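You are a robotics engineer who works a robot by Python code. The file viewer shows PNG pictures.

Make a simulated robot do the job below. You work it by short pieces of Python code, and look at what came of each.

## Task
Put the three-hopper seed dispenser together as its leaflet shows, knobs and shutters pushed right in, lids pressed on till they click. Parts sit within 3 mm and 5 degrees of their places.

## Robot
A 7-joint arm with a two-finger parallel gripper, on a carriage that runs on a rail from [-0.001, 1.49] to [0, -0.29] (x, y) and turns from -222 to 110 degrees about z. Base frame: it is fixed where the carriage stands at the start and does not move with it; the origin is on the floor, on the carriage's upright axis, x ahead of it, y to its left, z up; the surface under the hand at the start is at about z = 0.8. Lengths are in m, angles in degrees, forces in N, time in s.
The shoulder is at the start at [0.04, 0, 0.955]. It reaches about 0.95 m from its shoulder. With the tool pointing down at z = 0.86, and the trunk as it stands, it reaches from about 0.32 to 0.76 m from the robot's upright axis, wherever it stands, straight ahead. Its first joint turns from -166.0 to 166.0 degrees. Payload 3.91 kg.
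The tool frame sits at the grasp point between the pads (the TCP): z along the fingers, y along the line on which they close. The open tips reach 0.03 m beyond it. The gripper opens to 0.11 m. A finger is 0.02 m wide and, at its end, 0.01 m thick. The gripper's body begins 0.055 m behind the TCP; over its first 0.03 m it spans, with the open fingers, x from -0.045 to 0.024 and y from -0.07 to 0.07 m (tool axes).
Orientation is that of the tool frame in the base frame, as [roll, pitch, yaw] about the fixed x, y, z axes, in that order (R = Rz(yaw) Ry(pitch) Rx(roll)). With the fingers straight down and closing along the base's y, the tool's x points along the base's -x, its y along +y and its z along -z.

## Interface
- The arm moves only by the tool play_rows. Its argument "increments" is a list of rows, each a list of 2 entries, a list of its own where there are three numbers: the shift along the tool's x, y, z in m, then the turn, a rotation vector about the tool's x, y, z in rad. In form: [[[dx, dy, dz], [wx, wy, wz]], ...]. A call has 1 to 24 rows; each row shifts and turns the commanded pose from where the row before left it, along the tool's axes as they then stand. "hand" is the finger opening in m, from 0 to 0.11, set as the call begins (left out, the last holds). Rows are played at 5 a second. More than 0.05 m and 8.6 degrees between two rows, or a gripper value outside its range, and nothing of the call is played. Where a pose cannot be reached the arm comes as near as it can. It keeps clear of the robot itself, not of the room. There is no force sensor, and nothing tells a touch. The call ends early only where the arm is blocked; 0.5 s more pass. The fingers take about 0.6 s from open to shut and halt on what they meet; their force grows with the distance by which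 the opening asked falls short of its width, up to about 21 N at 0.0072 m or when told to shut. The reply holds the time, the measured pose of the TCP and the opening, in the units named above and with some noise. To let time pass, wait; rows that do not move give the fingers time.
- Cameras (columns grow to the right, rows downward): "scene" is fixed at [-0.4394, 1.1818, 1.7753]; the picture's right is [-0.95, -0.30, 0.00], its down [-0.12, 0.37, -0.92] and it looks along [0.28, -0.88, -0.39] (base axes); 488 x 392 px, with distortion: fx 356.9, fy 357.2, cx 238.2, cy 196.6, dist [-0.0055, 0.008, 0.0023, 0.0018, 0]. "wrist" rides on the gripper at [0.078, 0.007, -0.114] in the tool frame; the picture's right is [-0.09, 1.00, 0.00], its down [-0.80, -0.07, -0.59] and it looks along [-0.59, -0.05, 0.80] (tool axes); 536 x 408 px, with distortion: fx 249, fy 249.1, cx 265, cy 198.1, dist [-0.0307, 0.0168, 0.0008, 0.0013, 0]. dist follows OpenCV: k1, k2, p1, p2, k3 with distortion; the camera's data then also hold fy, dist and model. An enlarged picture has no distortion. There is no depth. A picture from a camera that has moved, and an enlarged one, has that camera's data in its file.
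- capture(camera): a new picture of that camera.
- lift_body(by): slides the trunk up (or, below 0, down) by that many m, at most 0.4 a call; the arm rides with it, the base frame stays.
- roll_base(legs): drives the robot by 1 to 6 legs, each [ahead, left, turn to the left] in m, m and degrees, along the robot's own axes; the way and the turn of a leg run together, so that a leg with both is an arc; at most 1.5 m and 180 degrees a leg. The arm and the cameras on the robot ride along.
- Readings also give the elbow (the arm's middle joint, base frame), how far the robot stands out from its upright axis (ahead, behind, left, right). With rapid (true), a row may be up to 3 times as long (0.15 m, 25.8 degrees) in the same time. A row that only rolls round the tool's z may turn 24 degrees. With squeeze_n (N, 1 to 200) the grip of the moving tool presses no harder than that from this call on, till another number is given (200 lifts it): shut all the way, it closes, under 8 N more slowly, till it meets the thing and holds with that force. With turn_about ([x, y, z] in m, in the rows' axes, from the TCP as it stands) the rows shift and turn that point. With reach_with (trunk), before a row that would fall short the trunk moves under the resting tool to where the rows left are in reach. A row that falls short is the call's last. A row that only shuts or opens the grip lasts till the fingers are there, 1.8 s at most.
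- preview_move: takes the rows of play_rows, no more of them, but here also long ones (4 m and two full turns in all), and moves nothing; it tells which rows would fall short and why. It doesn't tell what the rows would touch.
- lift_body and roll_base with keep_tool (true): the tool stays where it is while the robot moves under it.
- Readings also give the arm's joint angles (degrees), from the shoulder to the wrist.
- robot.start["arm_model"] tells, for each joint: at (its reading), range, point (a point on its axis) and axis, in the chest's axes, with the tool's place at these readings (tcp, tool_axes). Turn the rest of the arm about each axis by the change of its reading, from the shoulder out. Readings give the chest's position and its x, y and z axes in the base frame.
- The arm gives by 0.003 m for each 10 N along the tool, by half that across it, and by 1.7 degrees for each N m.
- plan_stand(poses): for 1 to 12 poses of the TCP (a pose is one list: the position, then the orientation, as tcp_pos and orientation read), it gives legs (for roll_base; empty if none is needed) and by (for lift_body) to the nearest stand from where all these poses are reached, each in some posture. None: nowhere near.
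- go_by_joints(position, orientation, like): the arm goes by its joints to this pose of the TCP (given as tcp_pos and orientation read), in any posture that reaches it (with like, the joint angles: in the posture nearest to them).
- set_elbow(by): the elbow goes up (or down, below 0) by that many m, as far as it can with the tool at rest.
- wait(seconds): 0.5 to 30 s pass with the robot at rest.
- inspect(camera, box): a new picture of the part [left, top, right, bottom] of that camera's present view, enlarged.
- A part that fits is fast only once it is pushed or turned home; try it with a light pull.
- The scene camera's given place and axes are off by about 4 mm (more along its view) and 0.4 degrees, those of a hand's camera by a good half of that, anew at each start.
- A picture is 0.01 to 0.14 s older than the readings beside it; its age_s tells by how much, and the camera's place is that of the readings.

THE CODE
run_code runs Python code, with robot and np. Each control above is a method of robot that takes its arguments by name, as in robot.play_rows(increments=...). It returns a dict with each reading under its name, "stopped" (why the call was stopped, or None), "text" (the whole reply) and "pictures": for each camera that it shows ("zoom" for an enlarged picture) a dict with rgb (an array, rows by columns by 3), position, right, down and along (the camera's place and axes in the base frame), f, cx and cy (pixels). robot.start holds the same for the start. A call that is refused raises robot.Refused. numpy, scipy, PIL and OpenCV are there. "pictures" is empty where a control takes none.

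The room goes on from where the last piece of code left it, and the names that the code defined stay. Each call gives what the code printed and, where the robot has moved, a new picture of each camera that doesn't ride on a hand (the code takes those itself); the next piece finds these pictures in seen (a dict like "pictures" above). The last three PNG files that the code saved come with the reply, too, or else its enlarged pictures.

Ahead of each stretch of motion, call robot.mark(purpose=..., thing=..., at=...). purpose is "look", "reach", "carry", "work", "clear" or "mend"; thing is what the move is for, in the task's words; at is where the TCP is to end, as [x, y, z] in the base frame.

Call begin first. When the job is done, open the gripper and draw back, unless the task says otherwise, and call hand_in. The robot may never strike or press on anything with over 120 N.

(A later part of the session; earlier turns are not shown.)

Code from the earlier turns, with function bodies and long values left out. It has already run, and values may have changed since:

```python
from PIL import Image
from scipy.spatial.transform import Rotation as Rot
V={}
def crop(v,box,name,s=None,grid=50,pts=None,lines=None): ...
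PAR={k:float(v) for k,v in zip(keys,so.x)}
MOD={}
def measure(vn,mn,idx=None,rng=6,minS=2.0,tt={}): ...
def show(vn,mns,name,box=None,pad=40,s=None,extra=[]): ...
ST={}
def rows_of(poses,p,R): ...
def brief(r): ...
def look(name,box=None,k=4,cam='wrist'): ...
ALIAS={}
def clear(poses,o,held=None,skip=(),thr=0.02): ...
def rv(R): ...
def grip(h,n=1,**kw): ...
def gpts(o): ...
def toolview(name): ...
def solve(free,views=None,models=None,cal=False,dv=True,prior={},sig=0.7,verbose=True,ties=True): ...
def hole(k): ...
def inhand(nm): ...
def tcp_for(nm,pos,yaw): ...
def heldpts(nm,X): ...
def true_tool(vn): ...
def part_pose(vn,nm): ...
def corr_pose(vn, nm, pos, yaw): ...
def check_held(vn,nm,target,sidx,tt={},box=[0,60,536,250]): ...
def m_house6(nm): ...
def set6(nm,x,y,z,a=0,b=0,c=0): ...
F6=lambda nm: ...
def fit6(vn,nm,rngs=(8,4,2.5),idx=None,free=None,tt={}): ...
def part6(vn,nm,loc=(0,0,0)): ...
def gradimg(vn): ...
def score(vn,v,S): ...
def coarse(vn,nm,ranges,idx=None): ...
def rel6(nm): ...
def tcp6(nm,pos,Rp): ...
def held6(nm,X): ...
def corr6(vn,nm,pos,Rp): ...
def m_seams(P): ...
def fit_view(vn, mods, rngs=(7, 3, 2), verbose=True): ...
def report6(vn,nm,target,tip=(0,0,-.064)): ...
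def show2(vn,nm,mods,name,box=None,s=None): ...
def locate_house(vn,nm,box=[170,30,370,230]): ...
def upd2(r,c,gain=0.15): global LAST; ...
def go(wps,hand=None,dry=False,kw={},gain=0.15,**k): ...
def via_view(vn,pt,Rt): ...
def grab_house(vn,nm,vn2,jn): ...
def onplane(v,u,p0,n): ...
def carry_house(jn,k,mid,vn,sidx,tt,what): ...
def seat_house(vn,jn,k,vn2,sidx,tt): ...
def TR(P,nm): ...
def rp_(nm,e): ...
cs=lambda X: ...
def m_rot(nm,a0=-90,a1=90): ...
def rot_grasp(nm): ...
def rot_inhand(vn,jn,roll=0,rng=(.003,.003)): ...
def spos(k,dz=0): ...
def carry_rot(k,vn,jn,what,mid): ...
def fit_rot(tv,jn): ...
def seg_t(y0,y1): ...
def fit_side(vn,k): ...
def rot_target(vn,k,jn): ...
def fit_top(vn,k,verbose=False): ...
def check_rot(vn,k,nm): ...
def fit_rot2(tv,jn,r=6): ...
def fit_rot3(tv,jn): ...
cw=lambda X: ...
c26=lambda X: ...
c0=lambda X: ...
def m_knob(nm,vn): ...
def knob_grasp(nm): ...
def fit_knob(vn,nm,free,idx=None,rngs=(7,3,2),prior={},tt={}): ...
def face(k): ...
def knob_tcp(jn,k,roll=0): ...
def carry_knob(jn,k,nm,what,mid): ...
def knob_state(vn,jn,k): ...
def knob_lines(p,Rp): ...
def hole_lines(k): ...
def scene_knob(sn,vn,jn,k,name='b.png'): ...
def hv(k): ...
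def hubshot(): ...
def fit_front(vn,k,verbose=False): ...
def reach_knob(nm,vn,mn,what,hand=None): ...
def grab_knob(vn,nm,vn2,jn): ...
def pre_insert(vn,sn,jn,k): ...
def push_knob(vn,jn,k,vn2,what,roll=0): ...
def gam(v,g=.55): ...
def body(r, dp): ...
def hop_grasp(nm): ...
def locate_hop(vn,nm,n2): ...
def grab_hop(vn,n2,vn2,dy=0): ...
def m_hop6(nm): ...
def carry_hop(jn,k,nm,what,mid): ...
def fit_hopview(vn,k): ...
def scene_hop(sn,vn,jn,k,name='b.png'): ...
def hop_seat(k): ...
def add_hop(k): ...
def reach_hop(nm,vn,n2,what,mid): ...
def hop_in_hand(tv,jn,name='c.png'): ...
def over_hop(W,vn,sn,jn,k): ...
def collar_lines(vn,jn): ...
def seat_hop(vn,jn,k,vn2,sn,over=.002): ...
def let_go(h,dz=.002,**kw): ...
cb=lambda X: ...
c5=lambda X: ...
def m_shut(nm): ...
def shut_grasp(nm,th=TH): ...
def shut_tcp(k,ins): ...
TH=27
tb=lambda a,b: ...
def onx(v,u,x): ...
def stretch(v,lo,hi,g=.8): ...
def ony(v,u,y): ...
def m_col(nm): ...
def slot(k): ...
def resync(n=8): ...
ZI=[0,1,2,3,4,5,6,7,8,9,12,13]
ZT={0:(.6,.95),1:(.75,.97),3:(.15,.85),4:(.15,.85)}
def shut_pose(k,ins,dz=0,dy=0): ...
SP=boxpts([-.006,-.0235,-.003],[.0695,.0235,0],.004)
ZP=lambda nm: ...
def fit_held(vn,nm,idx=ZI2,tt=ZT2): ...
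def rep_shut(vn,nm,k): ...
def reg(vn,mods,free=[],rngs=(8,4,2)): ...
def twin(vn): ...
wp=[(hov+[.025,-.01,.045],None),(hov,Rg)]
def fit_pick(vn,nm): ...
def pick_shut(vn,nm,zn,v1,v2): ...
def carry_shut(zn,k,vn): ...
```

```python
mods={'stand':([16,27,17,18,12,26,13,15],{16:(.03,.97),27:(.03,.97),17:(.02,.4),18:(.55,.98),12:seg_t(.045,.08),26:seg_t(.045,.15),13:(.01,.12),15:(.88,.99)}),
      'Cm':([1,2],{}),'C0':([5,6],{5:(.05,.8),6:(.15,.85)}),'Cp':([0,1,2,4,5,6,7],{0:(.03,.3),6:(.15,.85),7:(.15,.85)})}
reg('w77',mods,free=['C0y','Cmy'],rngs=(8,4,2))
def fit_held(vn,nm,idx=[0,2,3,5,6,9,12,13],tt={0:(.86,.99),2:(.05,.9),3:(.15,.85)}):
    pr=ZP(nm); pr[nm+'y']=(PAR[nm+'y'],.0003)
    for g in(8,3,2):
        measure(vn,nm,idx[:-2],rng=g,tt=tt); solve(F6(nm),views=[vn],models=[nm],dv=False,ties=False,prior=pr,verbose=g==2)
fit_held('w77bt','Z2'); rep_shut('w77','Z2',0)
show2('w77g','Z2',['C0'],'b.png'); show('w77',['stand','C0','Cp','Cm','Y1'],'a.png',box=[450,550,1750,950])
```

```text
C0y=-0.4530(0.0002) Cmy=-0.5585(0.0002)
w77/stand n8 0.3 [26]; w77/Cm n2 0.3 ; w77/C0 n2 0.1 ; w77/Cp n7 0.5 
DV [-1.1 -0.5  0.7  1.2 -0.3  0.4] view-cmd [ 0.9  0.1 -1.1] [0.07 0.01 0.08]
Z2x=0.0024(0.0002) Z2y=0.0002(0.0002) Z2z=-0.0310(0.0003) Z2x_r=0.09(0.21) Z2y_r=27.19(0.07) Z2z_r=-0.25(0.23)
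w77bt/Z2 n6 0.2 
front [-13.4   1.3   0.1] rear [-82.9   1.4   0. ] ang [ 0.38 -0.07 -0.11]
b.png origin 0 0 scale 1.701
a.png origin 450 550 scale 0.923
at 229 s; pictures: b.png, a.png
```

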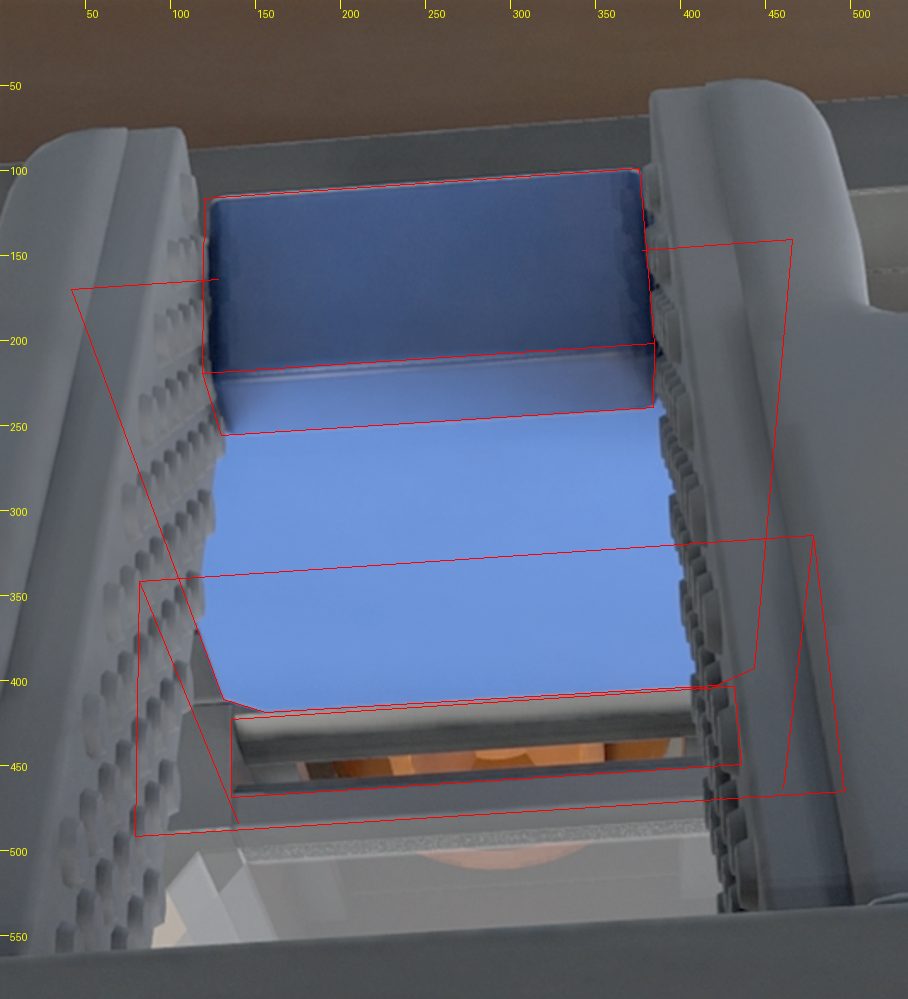

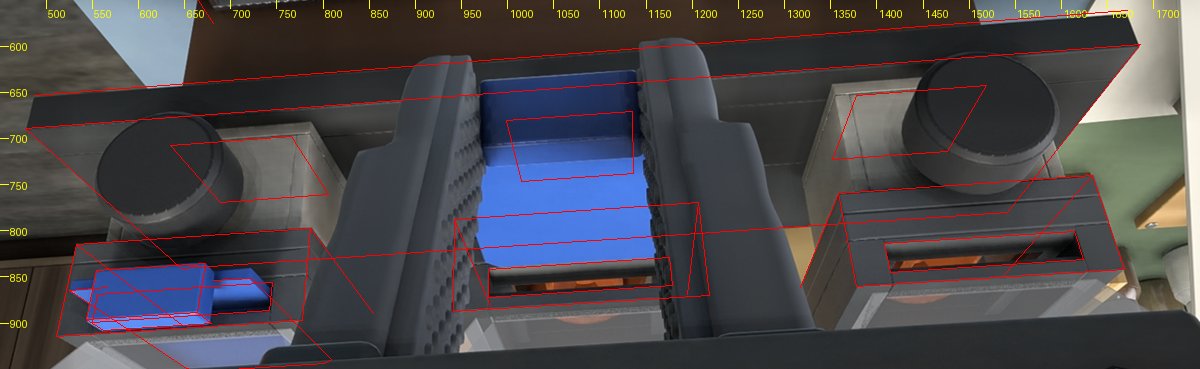

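```python
PAR['Z2x_r']=-.05
pa,Ra=corr6('w77','Z2',*shut_pose(0,-.004,dz=-.0004)); pb,Rb=corr6('w77','Z2',*shut_pose(0,.036,dz=-.0006))
print(((pa-ST['p'])*1000).round(1),((pb-ST['p'])*1000).round(1),np.degrees(rv(Ra@ST['R'].T)).round(2))
go([(pa,Ra,.005),(pb,Rb,.008)],blend=.003,gain=0)
look('w78',[0,0,536,240],4); toolview('w78'); look('w78b',[222,140,311,238],6); twin('w78')
mods={'stand':([17,18,12,26,13,15],{17:(.1,.4),18:(.55,.9),12:seg_t(.04,.07),26:seg_t(.04,.07),13:(.01,.2),15:(.8,.99)}),
      'Cm':([1,2],{}),'Cp':([0,1,2,4,5,6,7],{0:(.03,.3),6:(.15,.85),7:(.15,.85)})}
reg('w78',mods,rngs=(9,4,2)); rep_shut('w78','Z2',0)
show2('w78','Z2',['stand','Cm','C0','Cp'],'a.png'); show2('w78g','Z2',['C0'],'b.png')
```

```text
[ 9.5 -1.3 -0.4] [49.5 -1.2 -0.6] [-0.24  0.07  0.11]
t 230.5 tcp [0.6033, -0.4527, 1.0162] [179.9, 27.3, -179.8] open 0.027 q [35.9, 62.8, -27.8, 51.3, 53.4, 59.2, -71.0] chest z 1.1394 
   meas-cmd [-0.3  0.8 -0.6] [ 0.22 -0.1  -0.05]

w78/stand n6 0.4 ; w78/Cm n2 0.2 ; w78/Cp n7 0.5 
DV [-0.6  1.   0.6 -0.3 -0.5  0.5] view-cmd [ 1.2 -0.2 -0.6] [ 0.33 -0.05 -0.02]
front [36.3 -0.3  0. ] rear [-33.2  -0.2  -0.1] ang [ 0.26 -0.06 -0.1 ]
a.png origin 0 0 scale 0.56
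b.png origin 0 0 scale 1.701
at 231 s; pictures: scene, a.png, b.png
```

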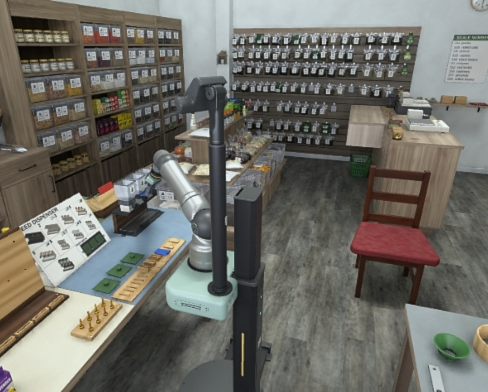

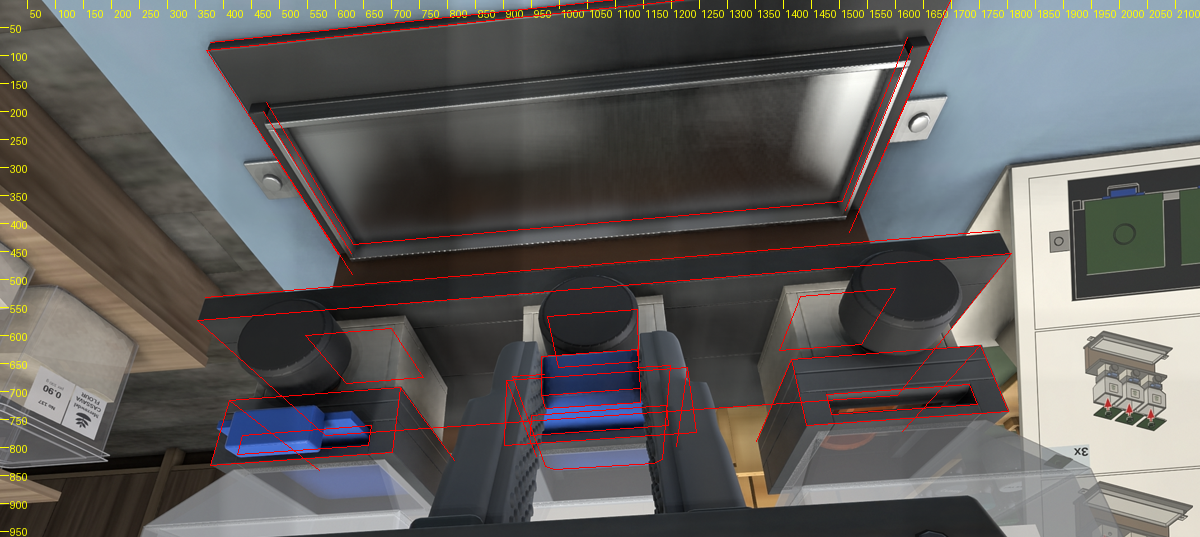

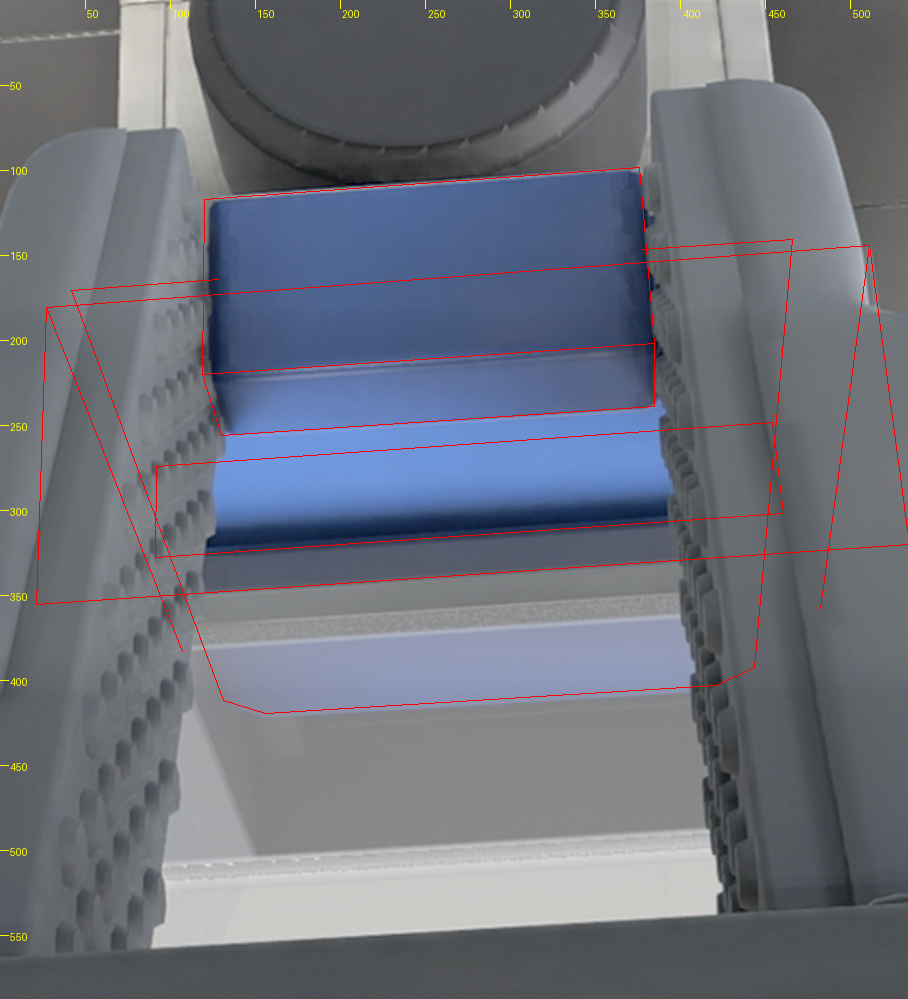

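```python
pa,Ra=corr6('w78','Z2',*shut_pose(0,.052,dz=-.0005)); pb,Rb=corr6('w78','Z2',*shut_pose(0,.0576,dz=-.0006))
print(((pb-ST['p'])*1000).round(1))
robot.mark(purpose='work',thing='shutter',at=pb.round(4).tolist())
go([(pa,ST['R'],.007),(pb,ST['R'],.0025)],blend=.002,gain=0)
look('w79',[0,0,536,240],4); toolview('w79'); look('w79b',[222,140,311,238],6); twin('w79')
mods={'stand':([17,18,12,26,13,15],{17:(.3,.6),18:(.4,.7),12:seg_t(.04,.07),26:seg_t(.03,.07),13:(.01,.2),15:(.8,.99)}),
      'Cm':([1,2],{}),'Cp':([0,1,2,4,5,6,7],{0:(.03,.3),6:(.15,.85),7:(.15,.85)})}
reg('w79',mods,rngs=(9,4,2)); rep_shut('w79','Z2',0)
show2('w79','Z2',['stand','Cm','C0','Cp','S0v'],'a.png',box=[250,250,1900,950]); show2('w79g','Z2',['C0'],'b.png')
```

```text
[21.3  0.3 -0.5]
t 231.8 tcp [0.6248, -0.4525, 1.0166] [179.9, 27.2, -179.9] open 0.027 q [36.1, 66.1, -28.1, 44.2, 52.5, 61.2, -66.7] chest z 1.1394 
   meas-cmd [-0.1  0.7  0.4] [ 0.22 -0.   -0.16]

w79/stand n6 0.4 ; w79/Cm n2 0.6 ; w79/Cp n7 0.8 
DV [-0.9 -0.9  1.   1.2 -1.4  3.3] view-cmd [-0.1 -0.5  0.1] [ 0.37  0.03 -0.11]
front [56.3 -0.5  0.1] rear [-13.2  -0.2   0.1] ang [ 0.3   0.02 -0.19]
a.png origin 250 250 scale 0.727
b.png origin 0 0 scale 1.701
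at 232 s; pictures: scene, a.png, b.png
```

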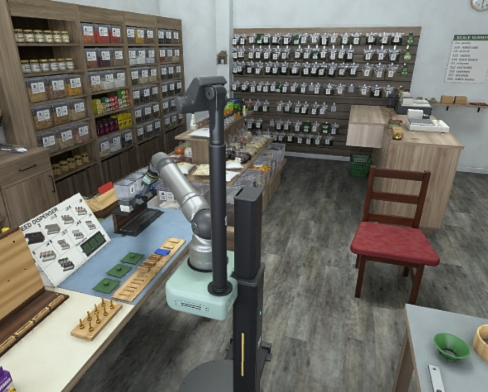

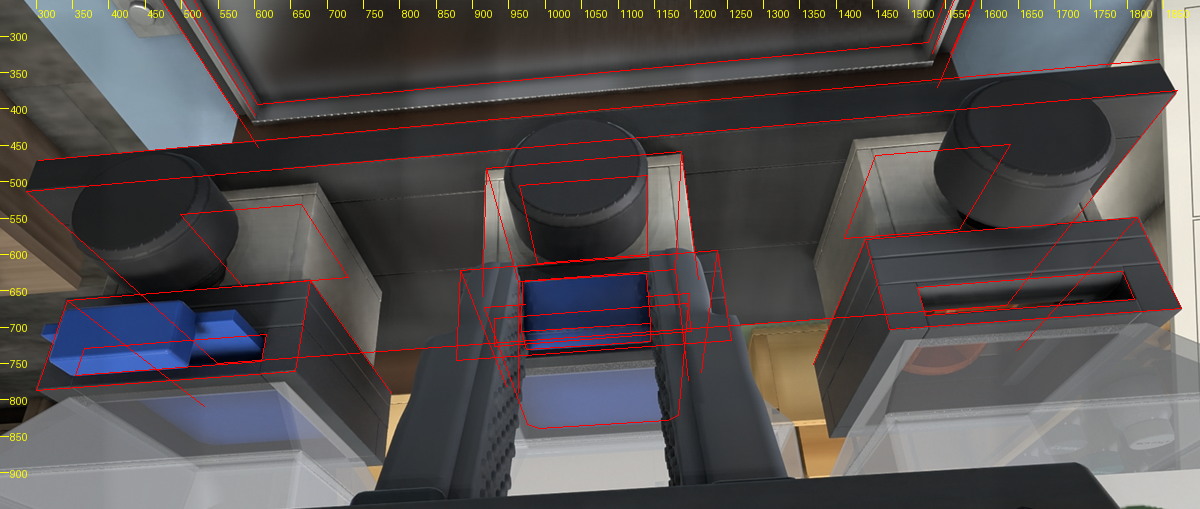

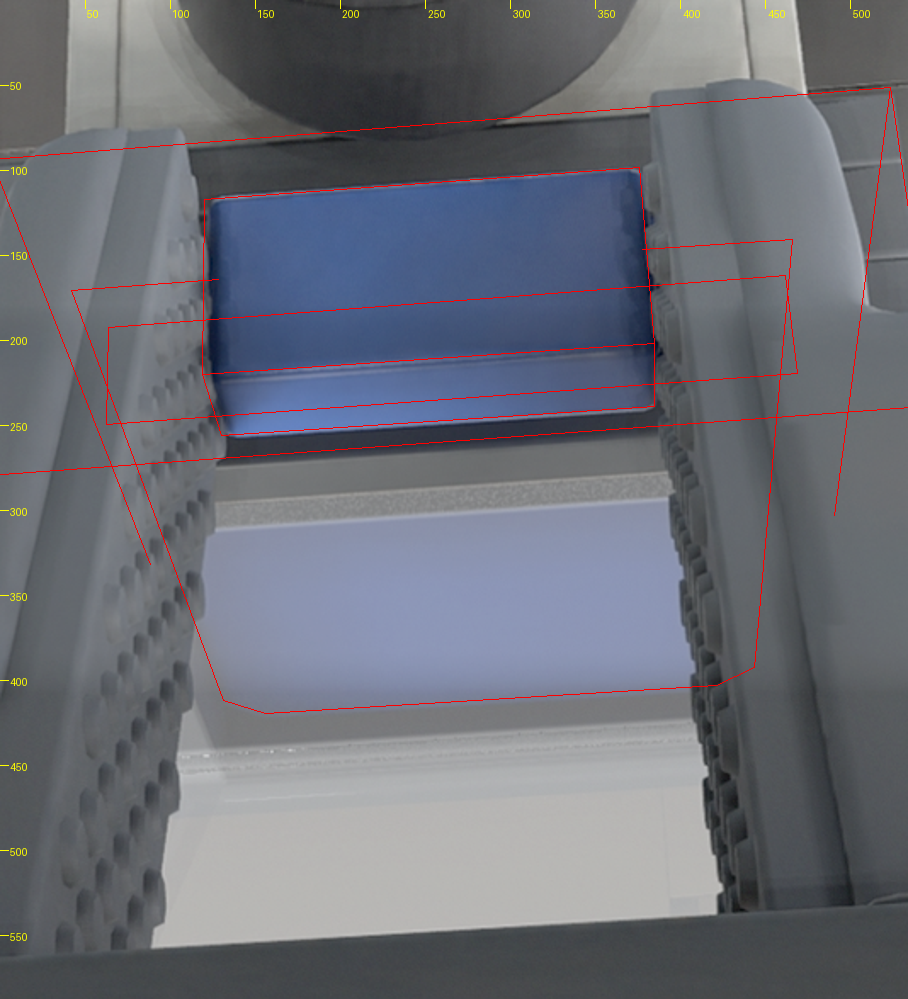

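```python
def release_shut(W):
    robot.mark(purpose='clear',thing='shutter',at=np.round(W,4).tolist())
    r=robot.play_rows(increments=[[(ST['cR'].T@[-.0005,0,0]).tolist(),[0,0,0]],[[0,0,0],[0,0,0]]],hand=.042); upd2(r,(ST['cp']+[-.0005,0,0],ST['cR']),0); brief(r)
PAR['P3x']=.3527; PAR['P3z']=.8203; PAR['P3y']=-.1708
g3,Rg=shut_grasp('P3',TH); hov=g3+[-.002,0,.045]
b1=ST['p']+[-.028,0,.028]
release_shut(b1)
wp=[(b1,ST['R'],.02),(b1+[-.06,.06,.0],None),(hov+[.025,-.012,.045],None),(hov,Rg)]
cm=go(wp,dry=True,blend=.025); clear(cm,.042)
print(np.array([c[0] for c in cm]).round(3)[:6])
```

```text
t 232.5 tcp [0.6236, -0.4534, 1.0154] [-179.7, 27.3, -179.5] open 0.0423 q [36.0, 65.9, -28.0, 44.8, 52.5, 60.7, -67.2] chest z 1.1407 
15 every row is in reach
clear(15 rows): fing-Uf0 6@0, fing-Uc0 9@0, body-U0 9@0, fing-U0 10@0, fing-k0 11@0, fing-h0 19@0
[[ 0.619 -0.453  1.022]
 [ 0.606 -0.453  1.035]
 [ 0.589 -0.444  1.044]
 [ 0.564 -0.42   1.044]
 [ 0.537 -0.392  1.042]
 [ 0.512 -0.364  1.029]]
at 233 s; pictures: scene
```

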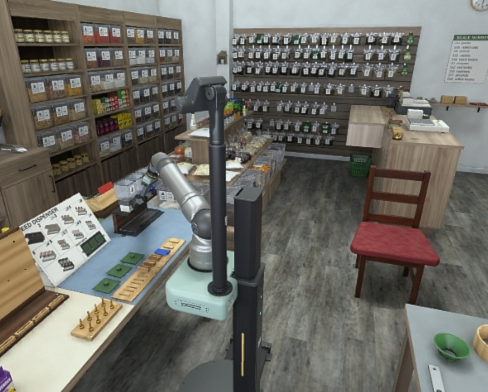

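```python
robot.mark(purpose='reach',thing='shutter',at=g3.round(4).tolist())
go(wp,blend=.025)
look('w80',[130,40,536,235],4)
fit_pick('w80','P3'); crop(V['w80'],[0,0,1624,780],'b.png',grid=100)
```

```text
t 236.0 tcp [0.3343, -0.1729, 0.8916] [180.0, 26.8, -179.7] open 0.0423 q [31.2, 36.4, -18.6, 141.6, 117.6, 33.8, -161.9] chest z 1.1411 
   meas-cmd [-0.4 -2.1 -0.7] [-0.    0.2   0.21]
P3x=0.3529(0.0003) P3y=-0.1710(0.0000) P3z=0.8195(0.0003) P3z_r=0.16(0.14)
w80/P3 n12 0.3 
view-cmd [ 0.1 -0.2  0.4]
a.png origin 315 173 scale 2.32
at 236 s; pictures: scene, a.png, b.png
```

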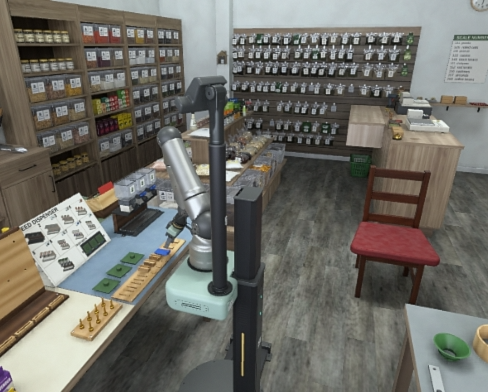

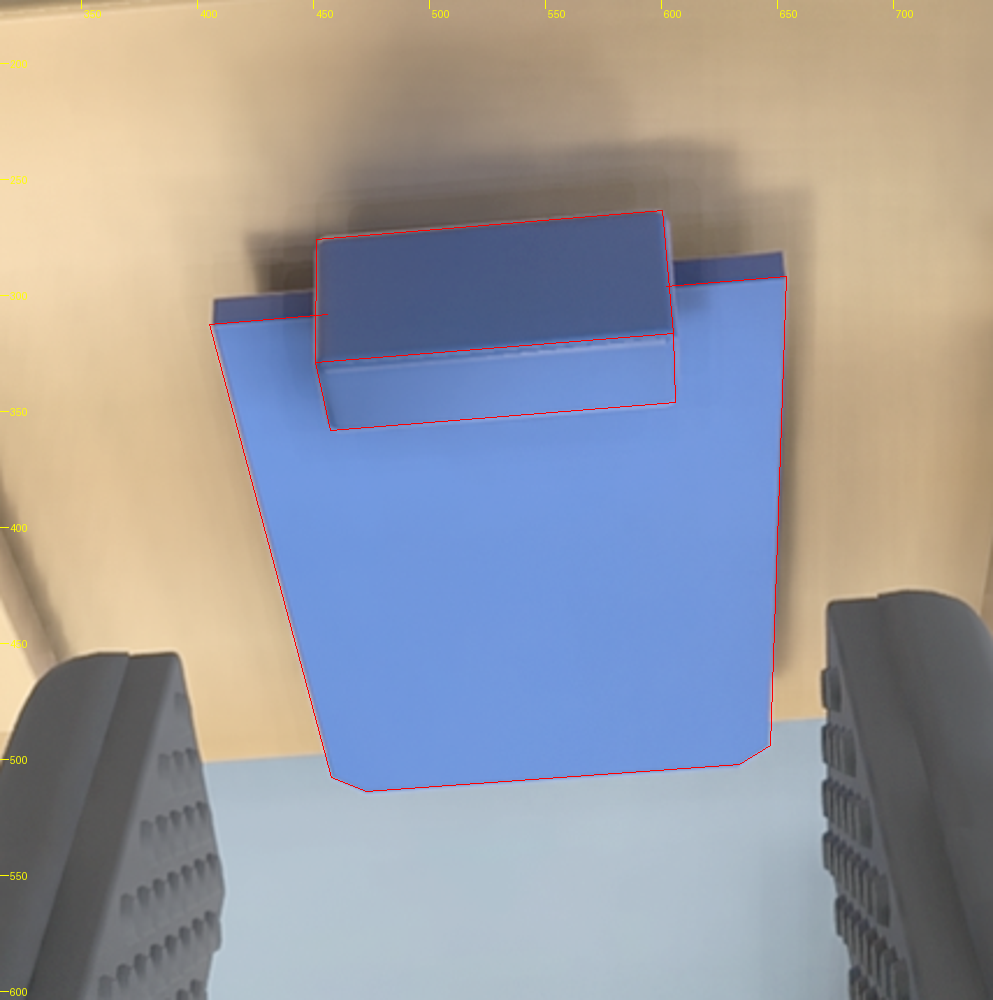

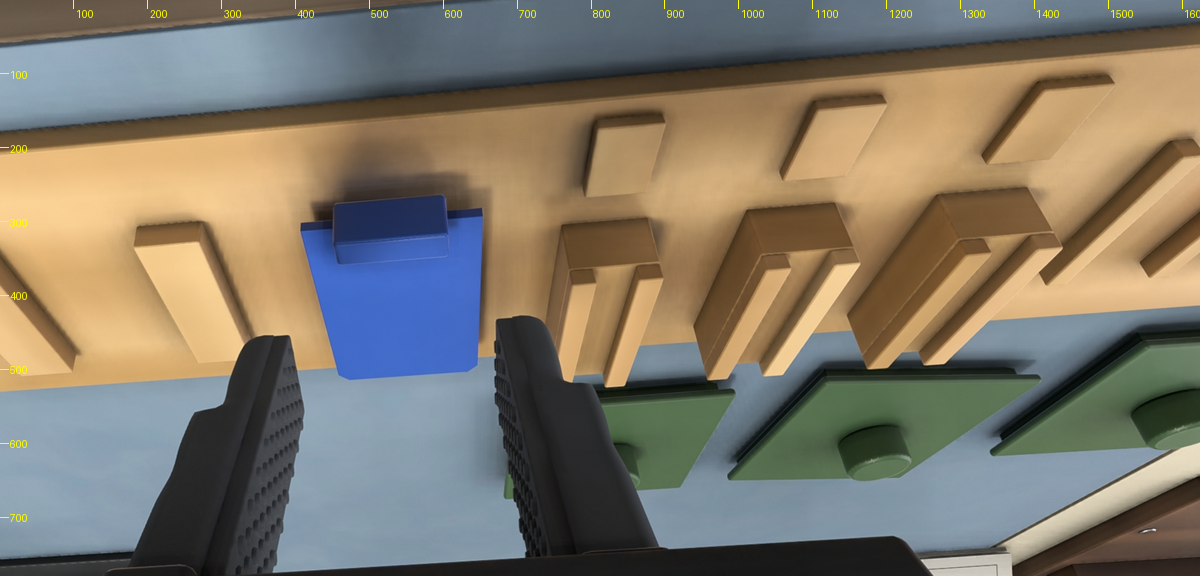

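```python
look('w80b',[290,140,536,215],6); twin('w80')
pick_shut('w80','P3','Z3','w81','w82')
look('w82b',[290,150,536,235],6); look('w82c',[100,60,536,240],3)
im=Image.new('RGB',(1476,960)); im.paste(Image.fromarray(V['w80g']['rgb']),(0,0)); im.paste(Image.fromarray(gam(V['w82b'],.6)['rgb']),(0,450)); im.save('c.png')
```

```text
[ 0.3357 -0.1709  0.8461] [-0.01 -0.07 -0.12]
t 237.2 tcp [0.3349, -0.1716, 0.8456] [180.0, 26.8, -179.7] open 0.0361 q [24.2, 47.5, -25.0, 139.4, 124.3, 43.3, -164.7] chest z 1.1408 
   meas-cmd [-0.8 -0.7 -0.5] [0.01 0.24 0.3 ]
Z3x=0.0031(0.0002) Z3y=-0.0005(0.0000) Z3z=-0.0308(0.0003) Z3x_r=-0.26(0.12) Z3y_r=27.01(0.07) Z3z_r=-0.42(0.11)
w81t/Z3 n12 0.3 
origin in tool [-3.1 -0.5 30.8] ang [-0.07  0.01 -0.22] tip [5.8 0.5 3.9]
a.png origin 0 0 scale 1.412
t 238.1 tcp [0.335, -0.1716, 0.8451] [-180.0, 26.9, 179.9] open 0.0277 q [24.2, 47.6, -25.0, 139.5, 124.8, 43.4, -164.7] chest z 1.1408 
b.png origin 0 0 scale 1.412
at 238 s; pictures: scene, a.png, b.png, c.png
```

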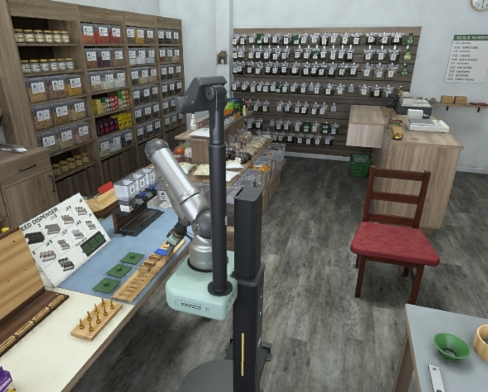

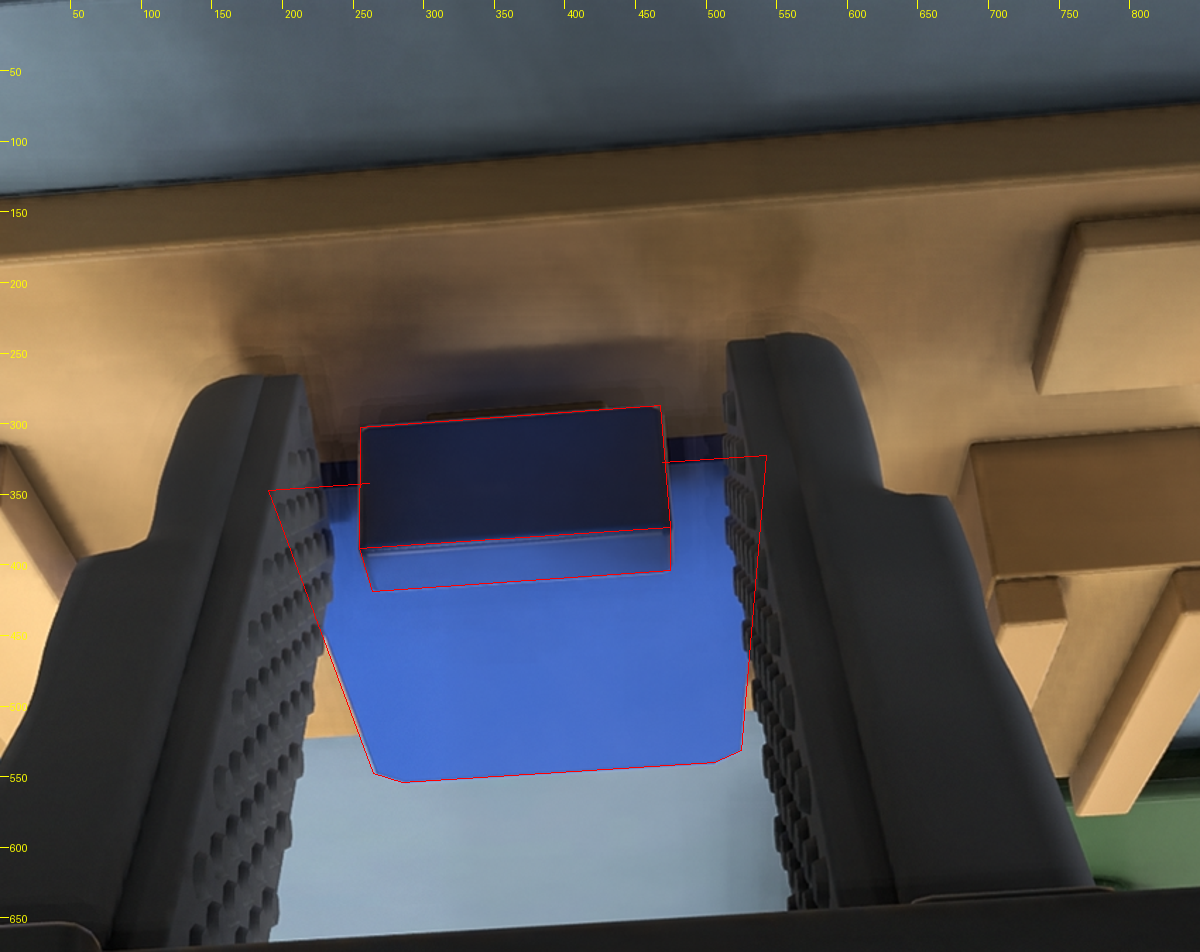

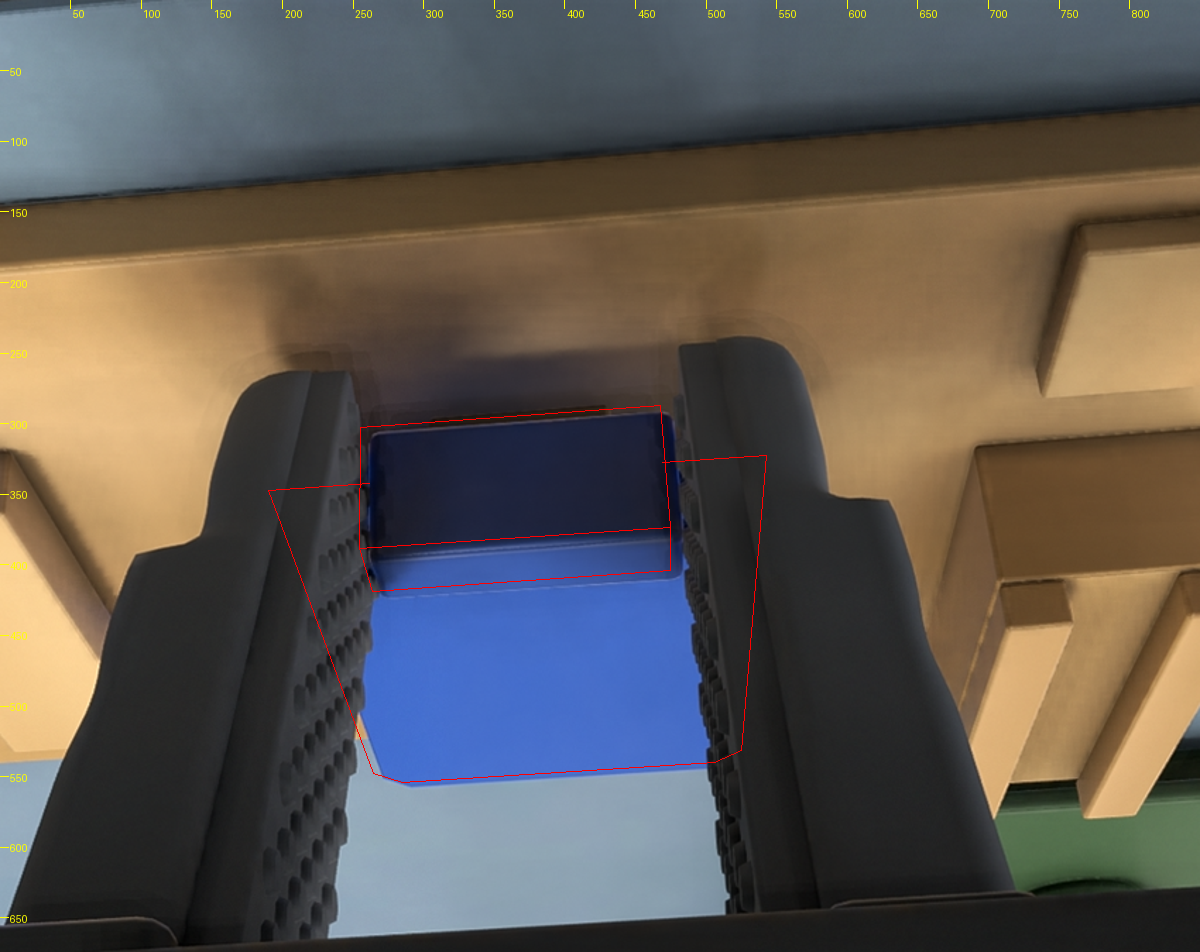

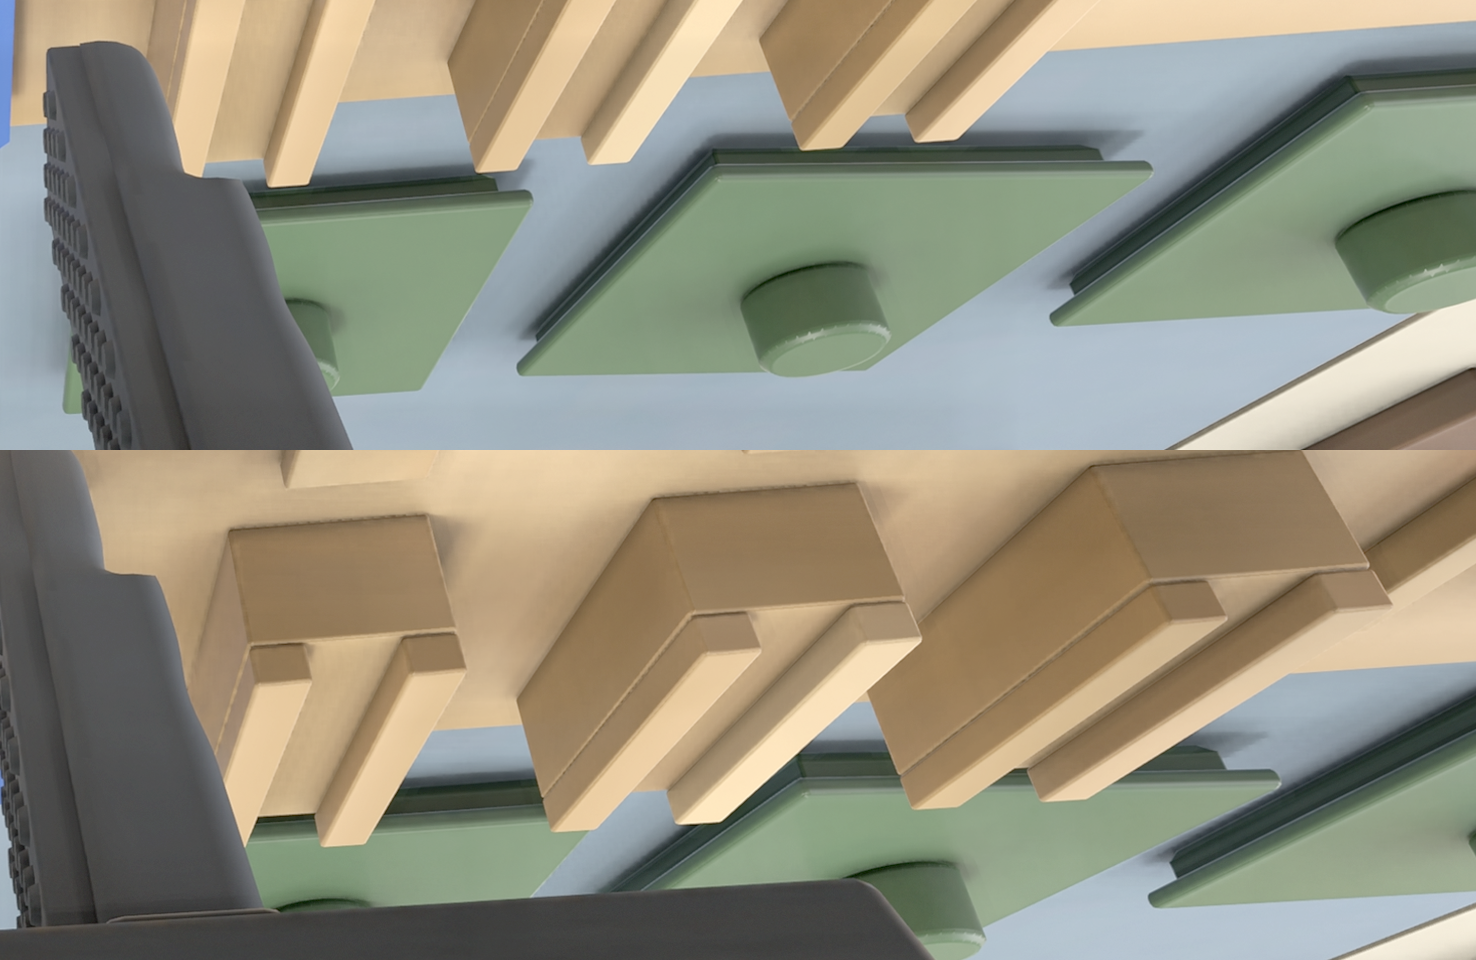

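```python
PAR['Z3y']=.0004; PAR['Z3x']+=.0005; PAR['Z3z_r']=-.2; PAR['Z3x_r']=-.1
carry_shut('Z3',1,'w83')
mods={'stand':([16,27,17,18,12,26,15],{16:(.03,.97),27:(.03,.97),17:(.02,.4),18:(.55,.98),12:seg_t(.03,.06),26:seg_t(-.15,.06),15:(.88,.99)}),
      'Cm':([2],{}),'C0':([0,1,2],{0:(.7,.97)}),'Cp':([5,6],{5:(.05,.8),6:(.15,.85)})}
reg('w83',mods,free=['Cpy'],rngs=(8,4,2))
fit_held('w83bt','Z3'); rep_shut('w83','Z3',1)
show2('w83g','Z3',['Cp'],'b.png'); show('w83',['stand','C0','Cp','Cm','Y1'],'a.png',box=[0,100,1400,950])
```

```text
13 every row is in reach
clear(13 rows): fing-board 9@0, held-k1 11@11, held-board 12@0, held-Uf1 12@12, held-Uc1 14@12, fing-table 17@0, held-h1 18@12, held-table 20@0
every row is in reach
t 241.1 tcp [0.5535, -0.3495, 1.0152] [179.8, 27.1, -179.7] open 0.0272 q [23.2, 46.9, -32.4, 86.4, 62.2, 48.1, -85.9] chest z 1.1409 
   meas-cmd [-0.2  0.7 -1.6] [ 0.17 -0.09  0.06]
a.png origin 0 0 scale 0.56
Cpy=-0.3501(0.0002)
w83/stand n7 0.3 ; w83/Cm n1 0.6 ; w83/C0 n2 0.3 ; w83/Cp n2 0.0 
DV [-0.4  0.6  0.3 -0.2 -0.2 -0. ] view-cmd [-0.  -0.2 -0.7] [ 0.12 -0.23  0.09]
Z3x=0.0037(0.0002) Z3y=0.0004(0.0002) Z3z=-0.0304(0.0003) Z3x_r=-0.09(0.21) Z3y_r=26.87(0.07) Z3z_r=-0.23(0.23)
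w83bt/Z3 n6 0.1 
front [-14.    0.7   1.2] rear [-83.5   0.6   0.8] ang [ 0.17 -0.38  0.07]
b.png origin 0 0 scale 1.701
a.png origin 0 100 scale 0.857
at 241 s; pictures: scene, b.png, a.png
```

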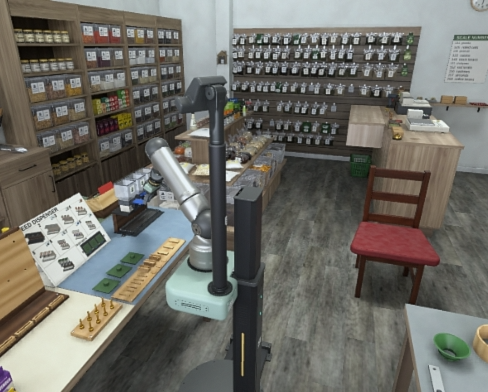

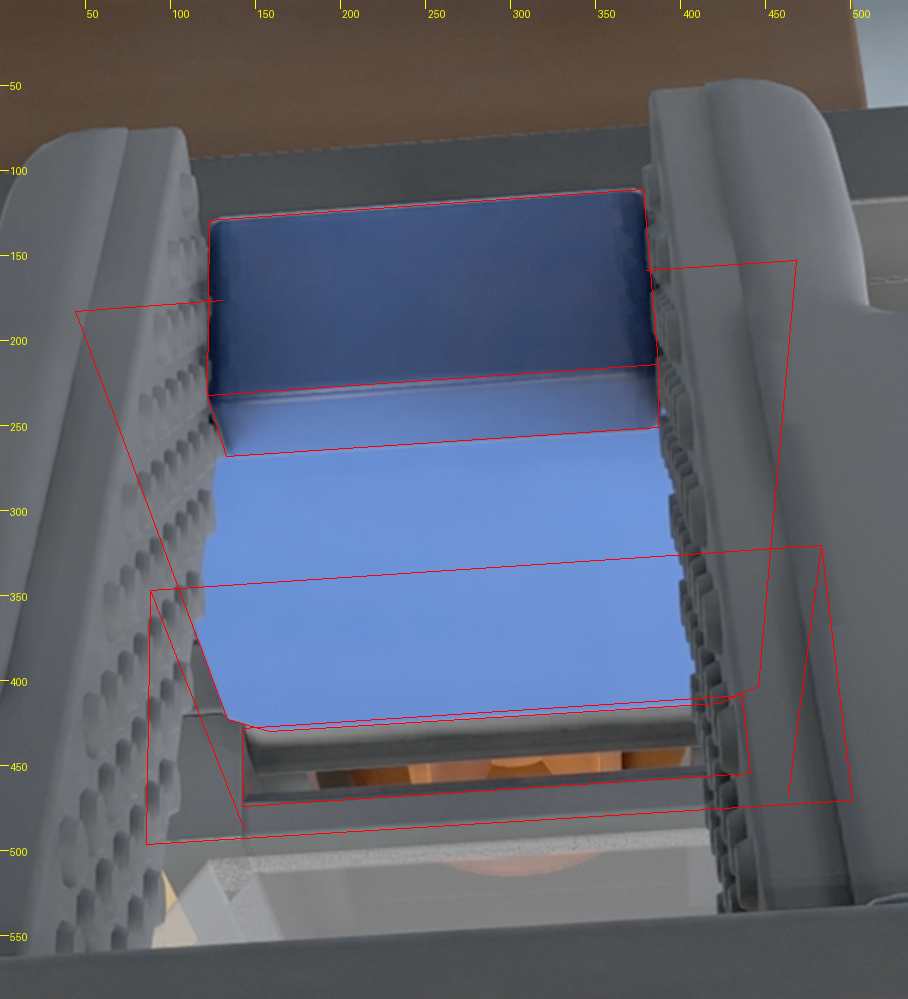

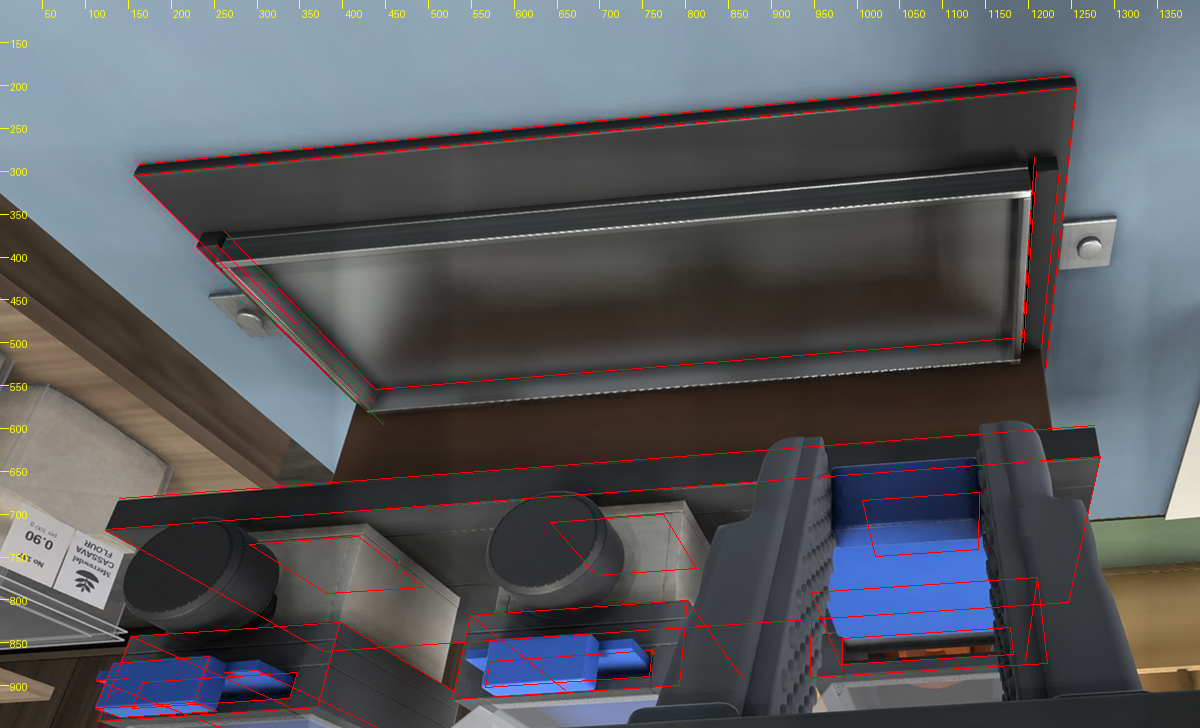

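```python
pa,Ra=corr6('w83','Z3',*shut_pose(1,-.004,dz=-.0004)); pb,Rb=corr6('w83','Z3',*shut_pose(1,.036,dz=-.0007))
print(((pa-ST['p'])*1000).round(1),((pb-ST['p'])*1000).round(1),np.degrees(rv(Ra@ST['R'].T)).round(2))
go([(pa,Ra,.005),(pb,Rb,.008)],blend=.003,gain=0)
look('w84',[0,0,450,240],4); toolview('w84'); look('w84b',[222,140,311,238],6); twin('w84')
mods={'stand':([16,27,17,18,12,26,13],{16:(.03,.6),27:(.03,.6),17:(.1,.5),18:(.55,.98),12:seg_t(.04,.06),26:seg_t(-.15,-.13),13:(.01,.3)}),
      'Cm':([2],{}),'C0':([0,1,2],{0:(.7,.97)})}
reg('w84',mods,rngs=(9,4,2)); rep_shut('w84','Z3',1)
show2('w84','Z3',['stand','Cm','C0','Cp'],'a.png'); show2('w84g','Z3',['Cp'],'b.png')
```

```text
[10.2 -0.4 -1.1] [50.2 -0.3 -1.4] [-0.17  0.38 -0.07]
t 243.0 tcp [0.602, -0.3502, 1.0152] [180.0, 26.6, -179.5] open 0.0272 q [21.8, 52.0, -32.6, 76.4, 59.7, 50.0, -77.5] chest z 1.1409 
   meas-cmd [-1.9  0.2 -0. ] [0.13 0.04 0.23]

w84/stand n7 0.2 ; w84/Cm n1 1.2 ; w84/C0 n3 0.1 
DV [-0.8 -0.   0.1 -0.4 -0.8  0.2] view-cmd [-0.5  0.3  0.2] [ 0.11 -0.04  0.22]
front [35.4  0.8 -0.1] rear [-34.1   0.6   0.1] ang [-0.01  0.19  0.13]
a.png origin 0 0 scale 0.667
b.png origin 0 0 scale 1.701
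at 243 s; pictures: scene, a.png, b.png
```

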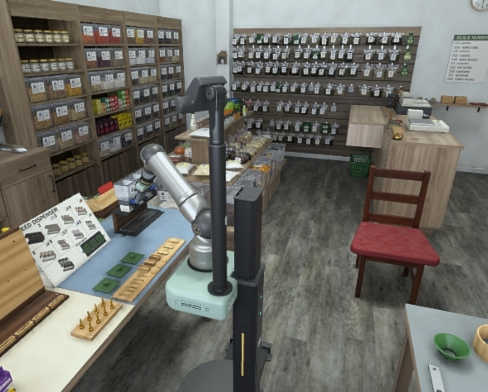

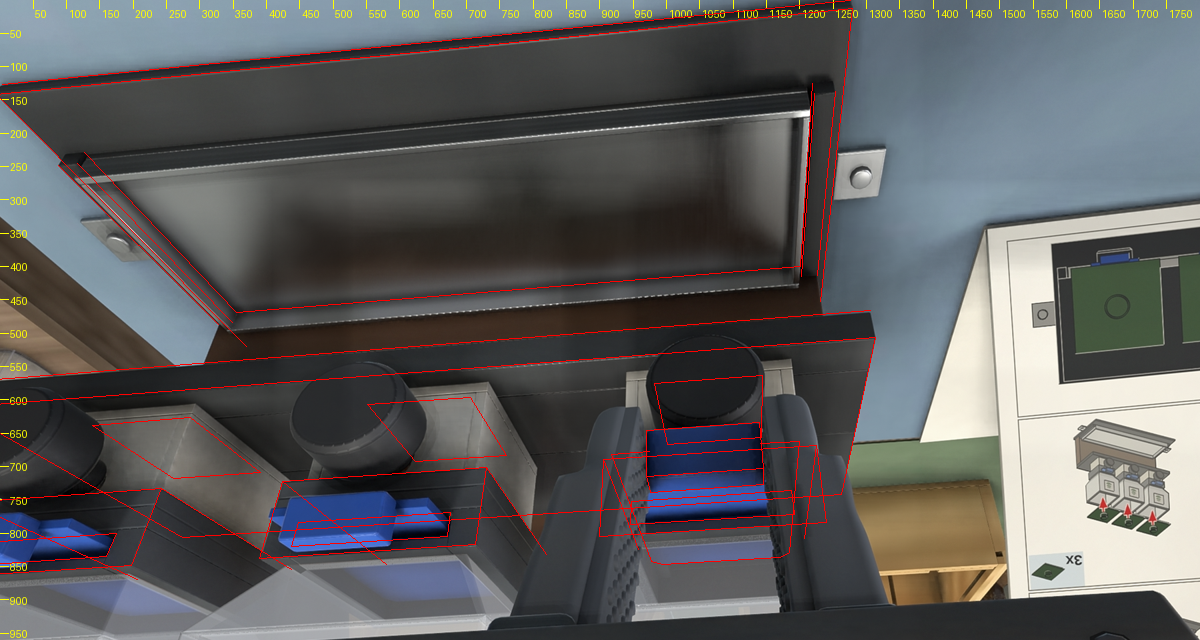

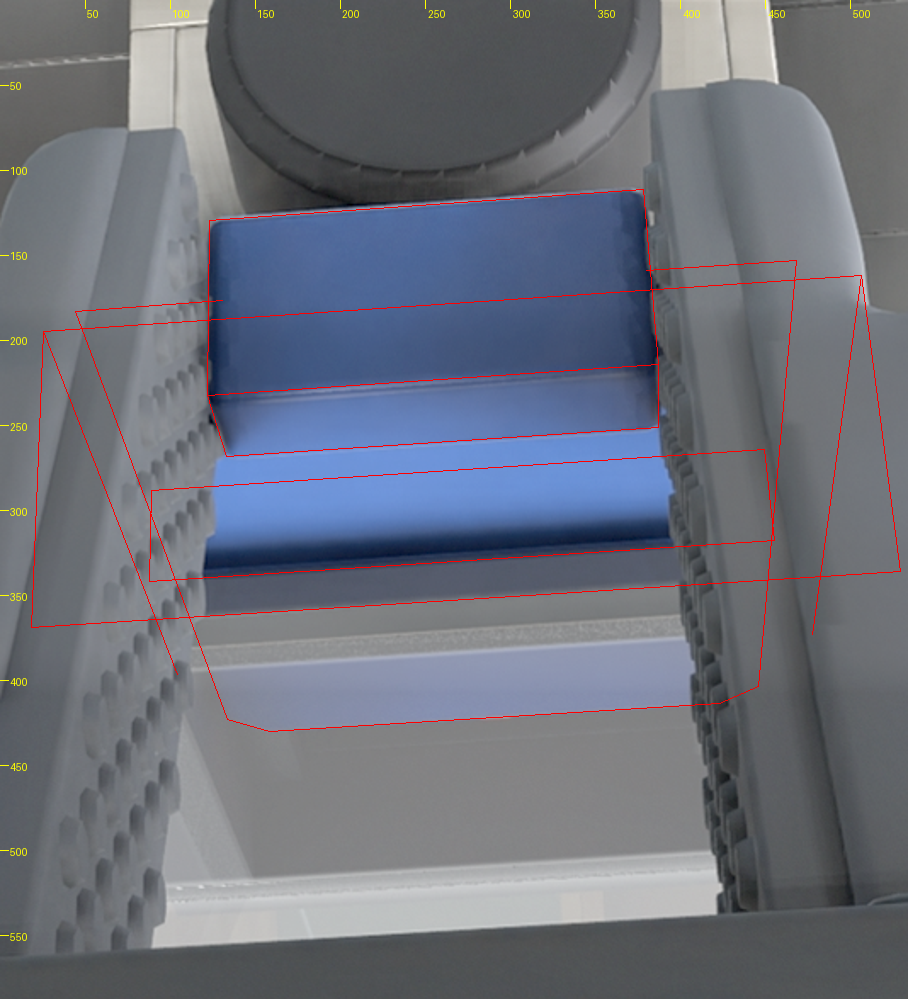

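```python
pa,Ra=corr6('w84','Z3',*shut_pose(1,.052,dz=-.0005,dy=.0002)); pb,Rb=corr6('w84','Z3',*shut_pose(1,.0576,dz=-.0006,dy=.0002))
print(((pb-ST['p'])*1000).round(1))
robot.mark(purpose='work',thing='shutter',at=pb.round(4).tolist())
go([(pa,ST['R'],.007),(pb,ST['R'],.0025)],blend=.002,gain=0)
look('w85',[0,0,450,240],4); toolview('w85'); look('w85b',[222,140,311,238],6); twin('w85')
mods={'stand':([17,18,12,26,13],{17:(.2,.6),18:(.45,.8),12:seg_t(.04,.06),26:seg_t(-.11,-.09),13:(.01,.3)}),
      'Cm':([2],{}),'C0':([0,1,2],{0:(.7,.97)})}
reg('w85',mods,rngs=(9,4,2)); rep_shut('w85','Z3',1)
show2('w85','Z3',['stand','Cm','C0','Cp','Spv'],'a.png'); show2('w85g','Z3',['Cp'],'b.png')
```

```text
[22.1 -0.3 -0.8]
t 244.4 tcp [0.6245, -0.3495, 1.015] [179.9, 26.4, -179.6] open 0.0272 q [21.7, 54.6, -32.7, 71.3, 58.7, 51.3, -73.9] chest z 1.1409 
   meas-cmd [-1.5  1.2  0.6] [0.22 0.24 0.18]

w85/stand n5 0.4 ; w85/C0 n3 0.2 
DV [-0.6 -0.6  0.2  0.6 -1.6 -0.9] view-cmd [-1.3  0.   0.7] [0.12 0.13 0.16]
front [56.6 -0.  -0.7] rear [-12.9  -0.1  -0.3] ang [-0.01  0.36  0.07]
a.png origin 0 0 scale 0.667
b.png origin 0 0 scale 1.701
at 245 s; pictures: scene, a.png, b.png
```

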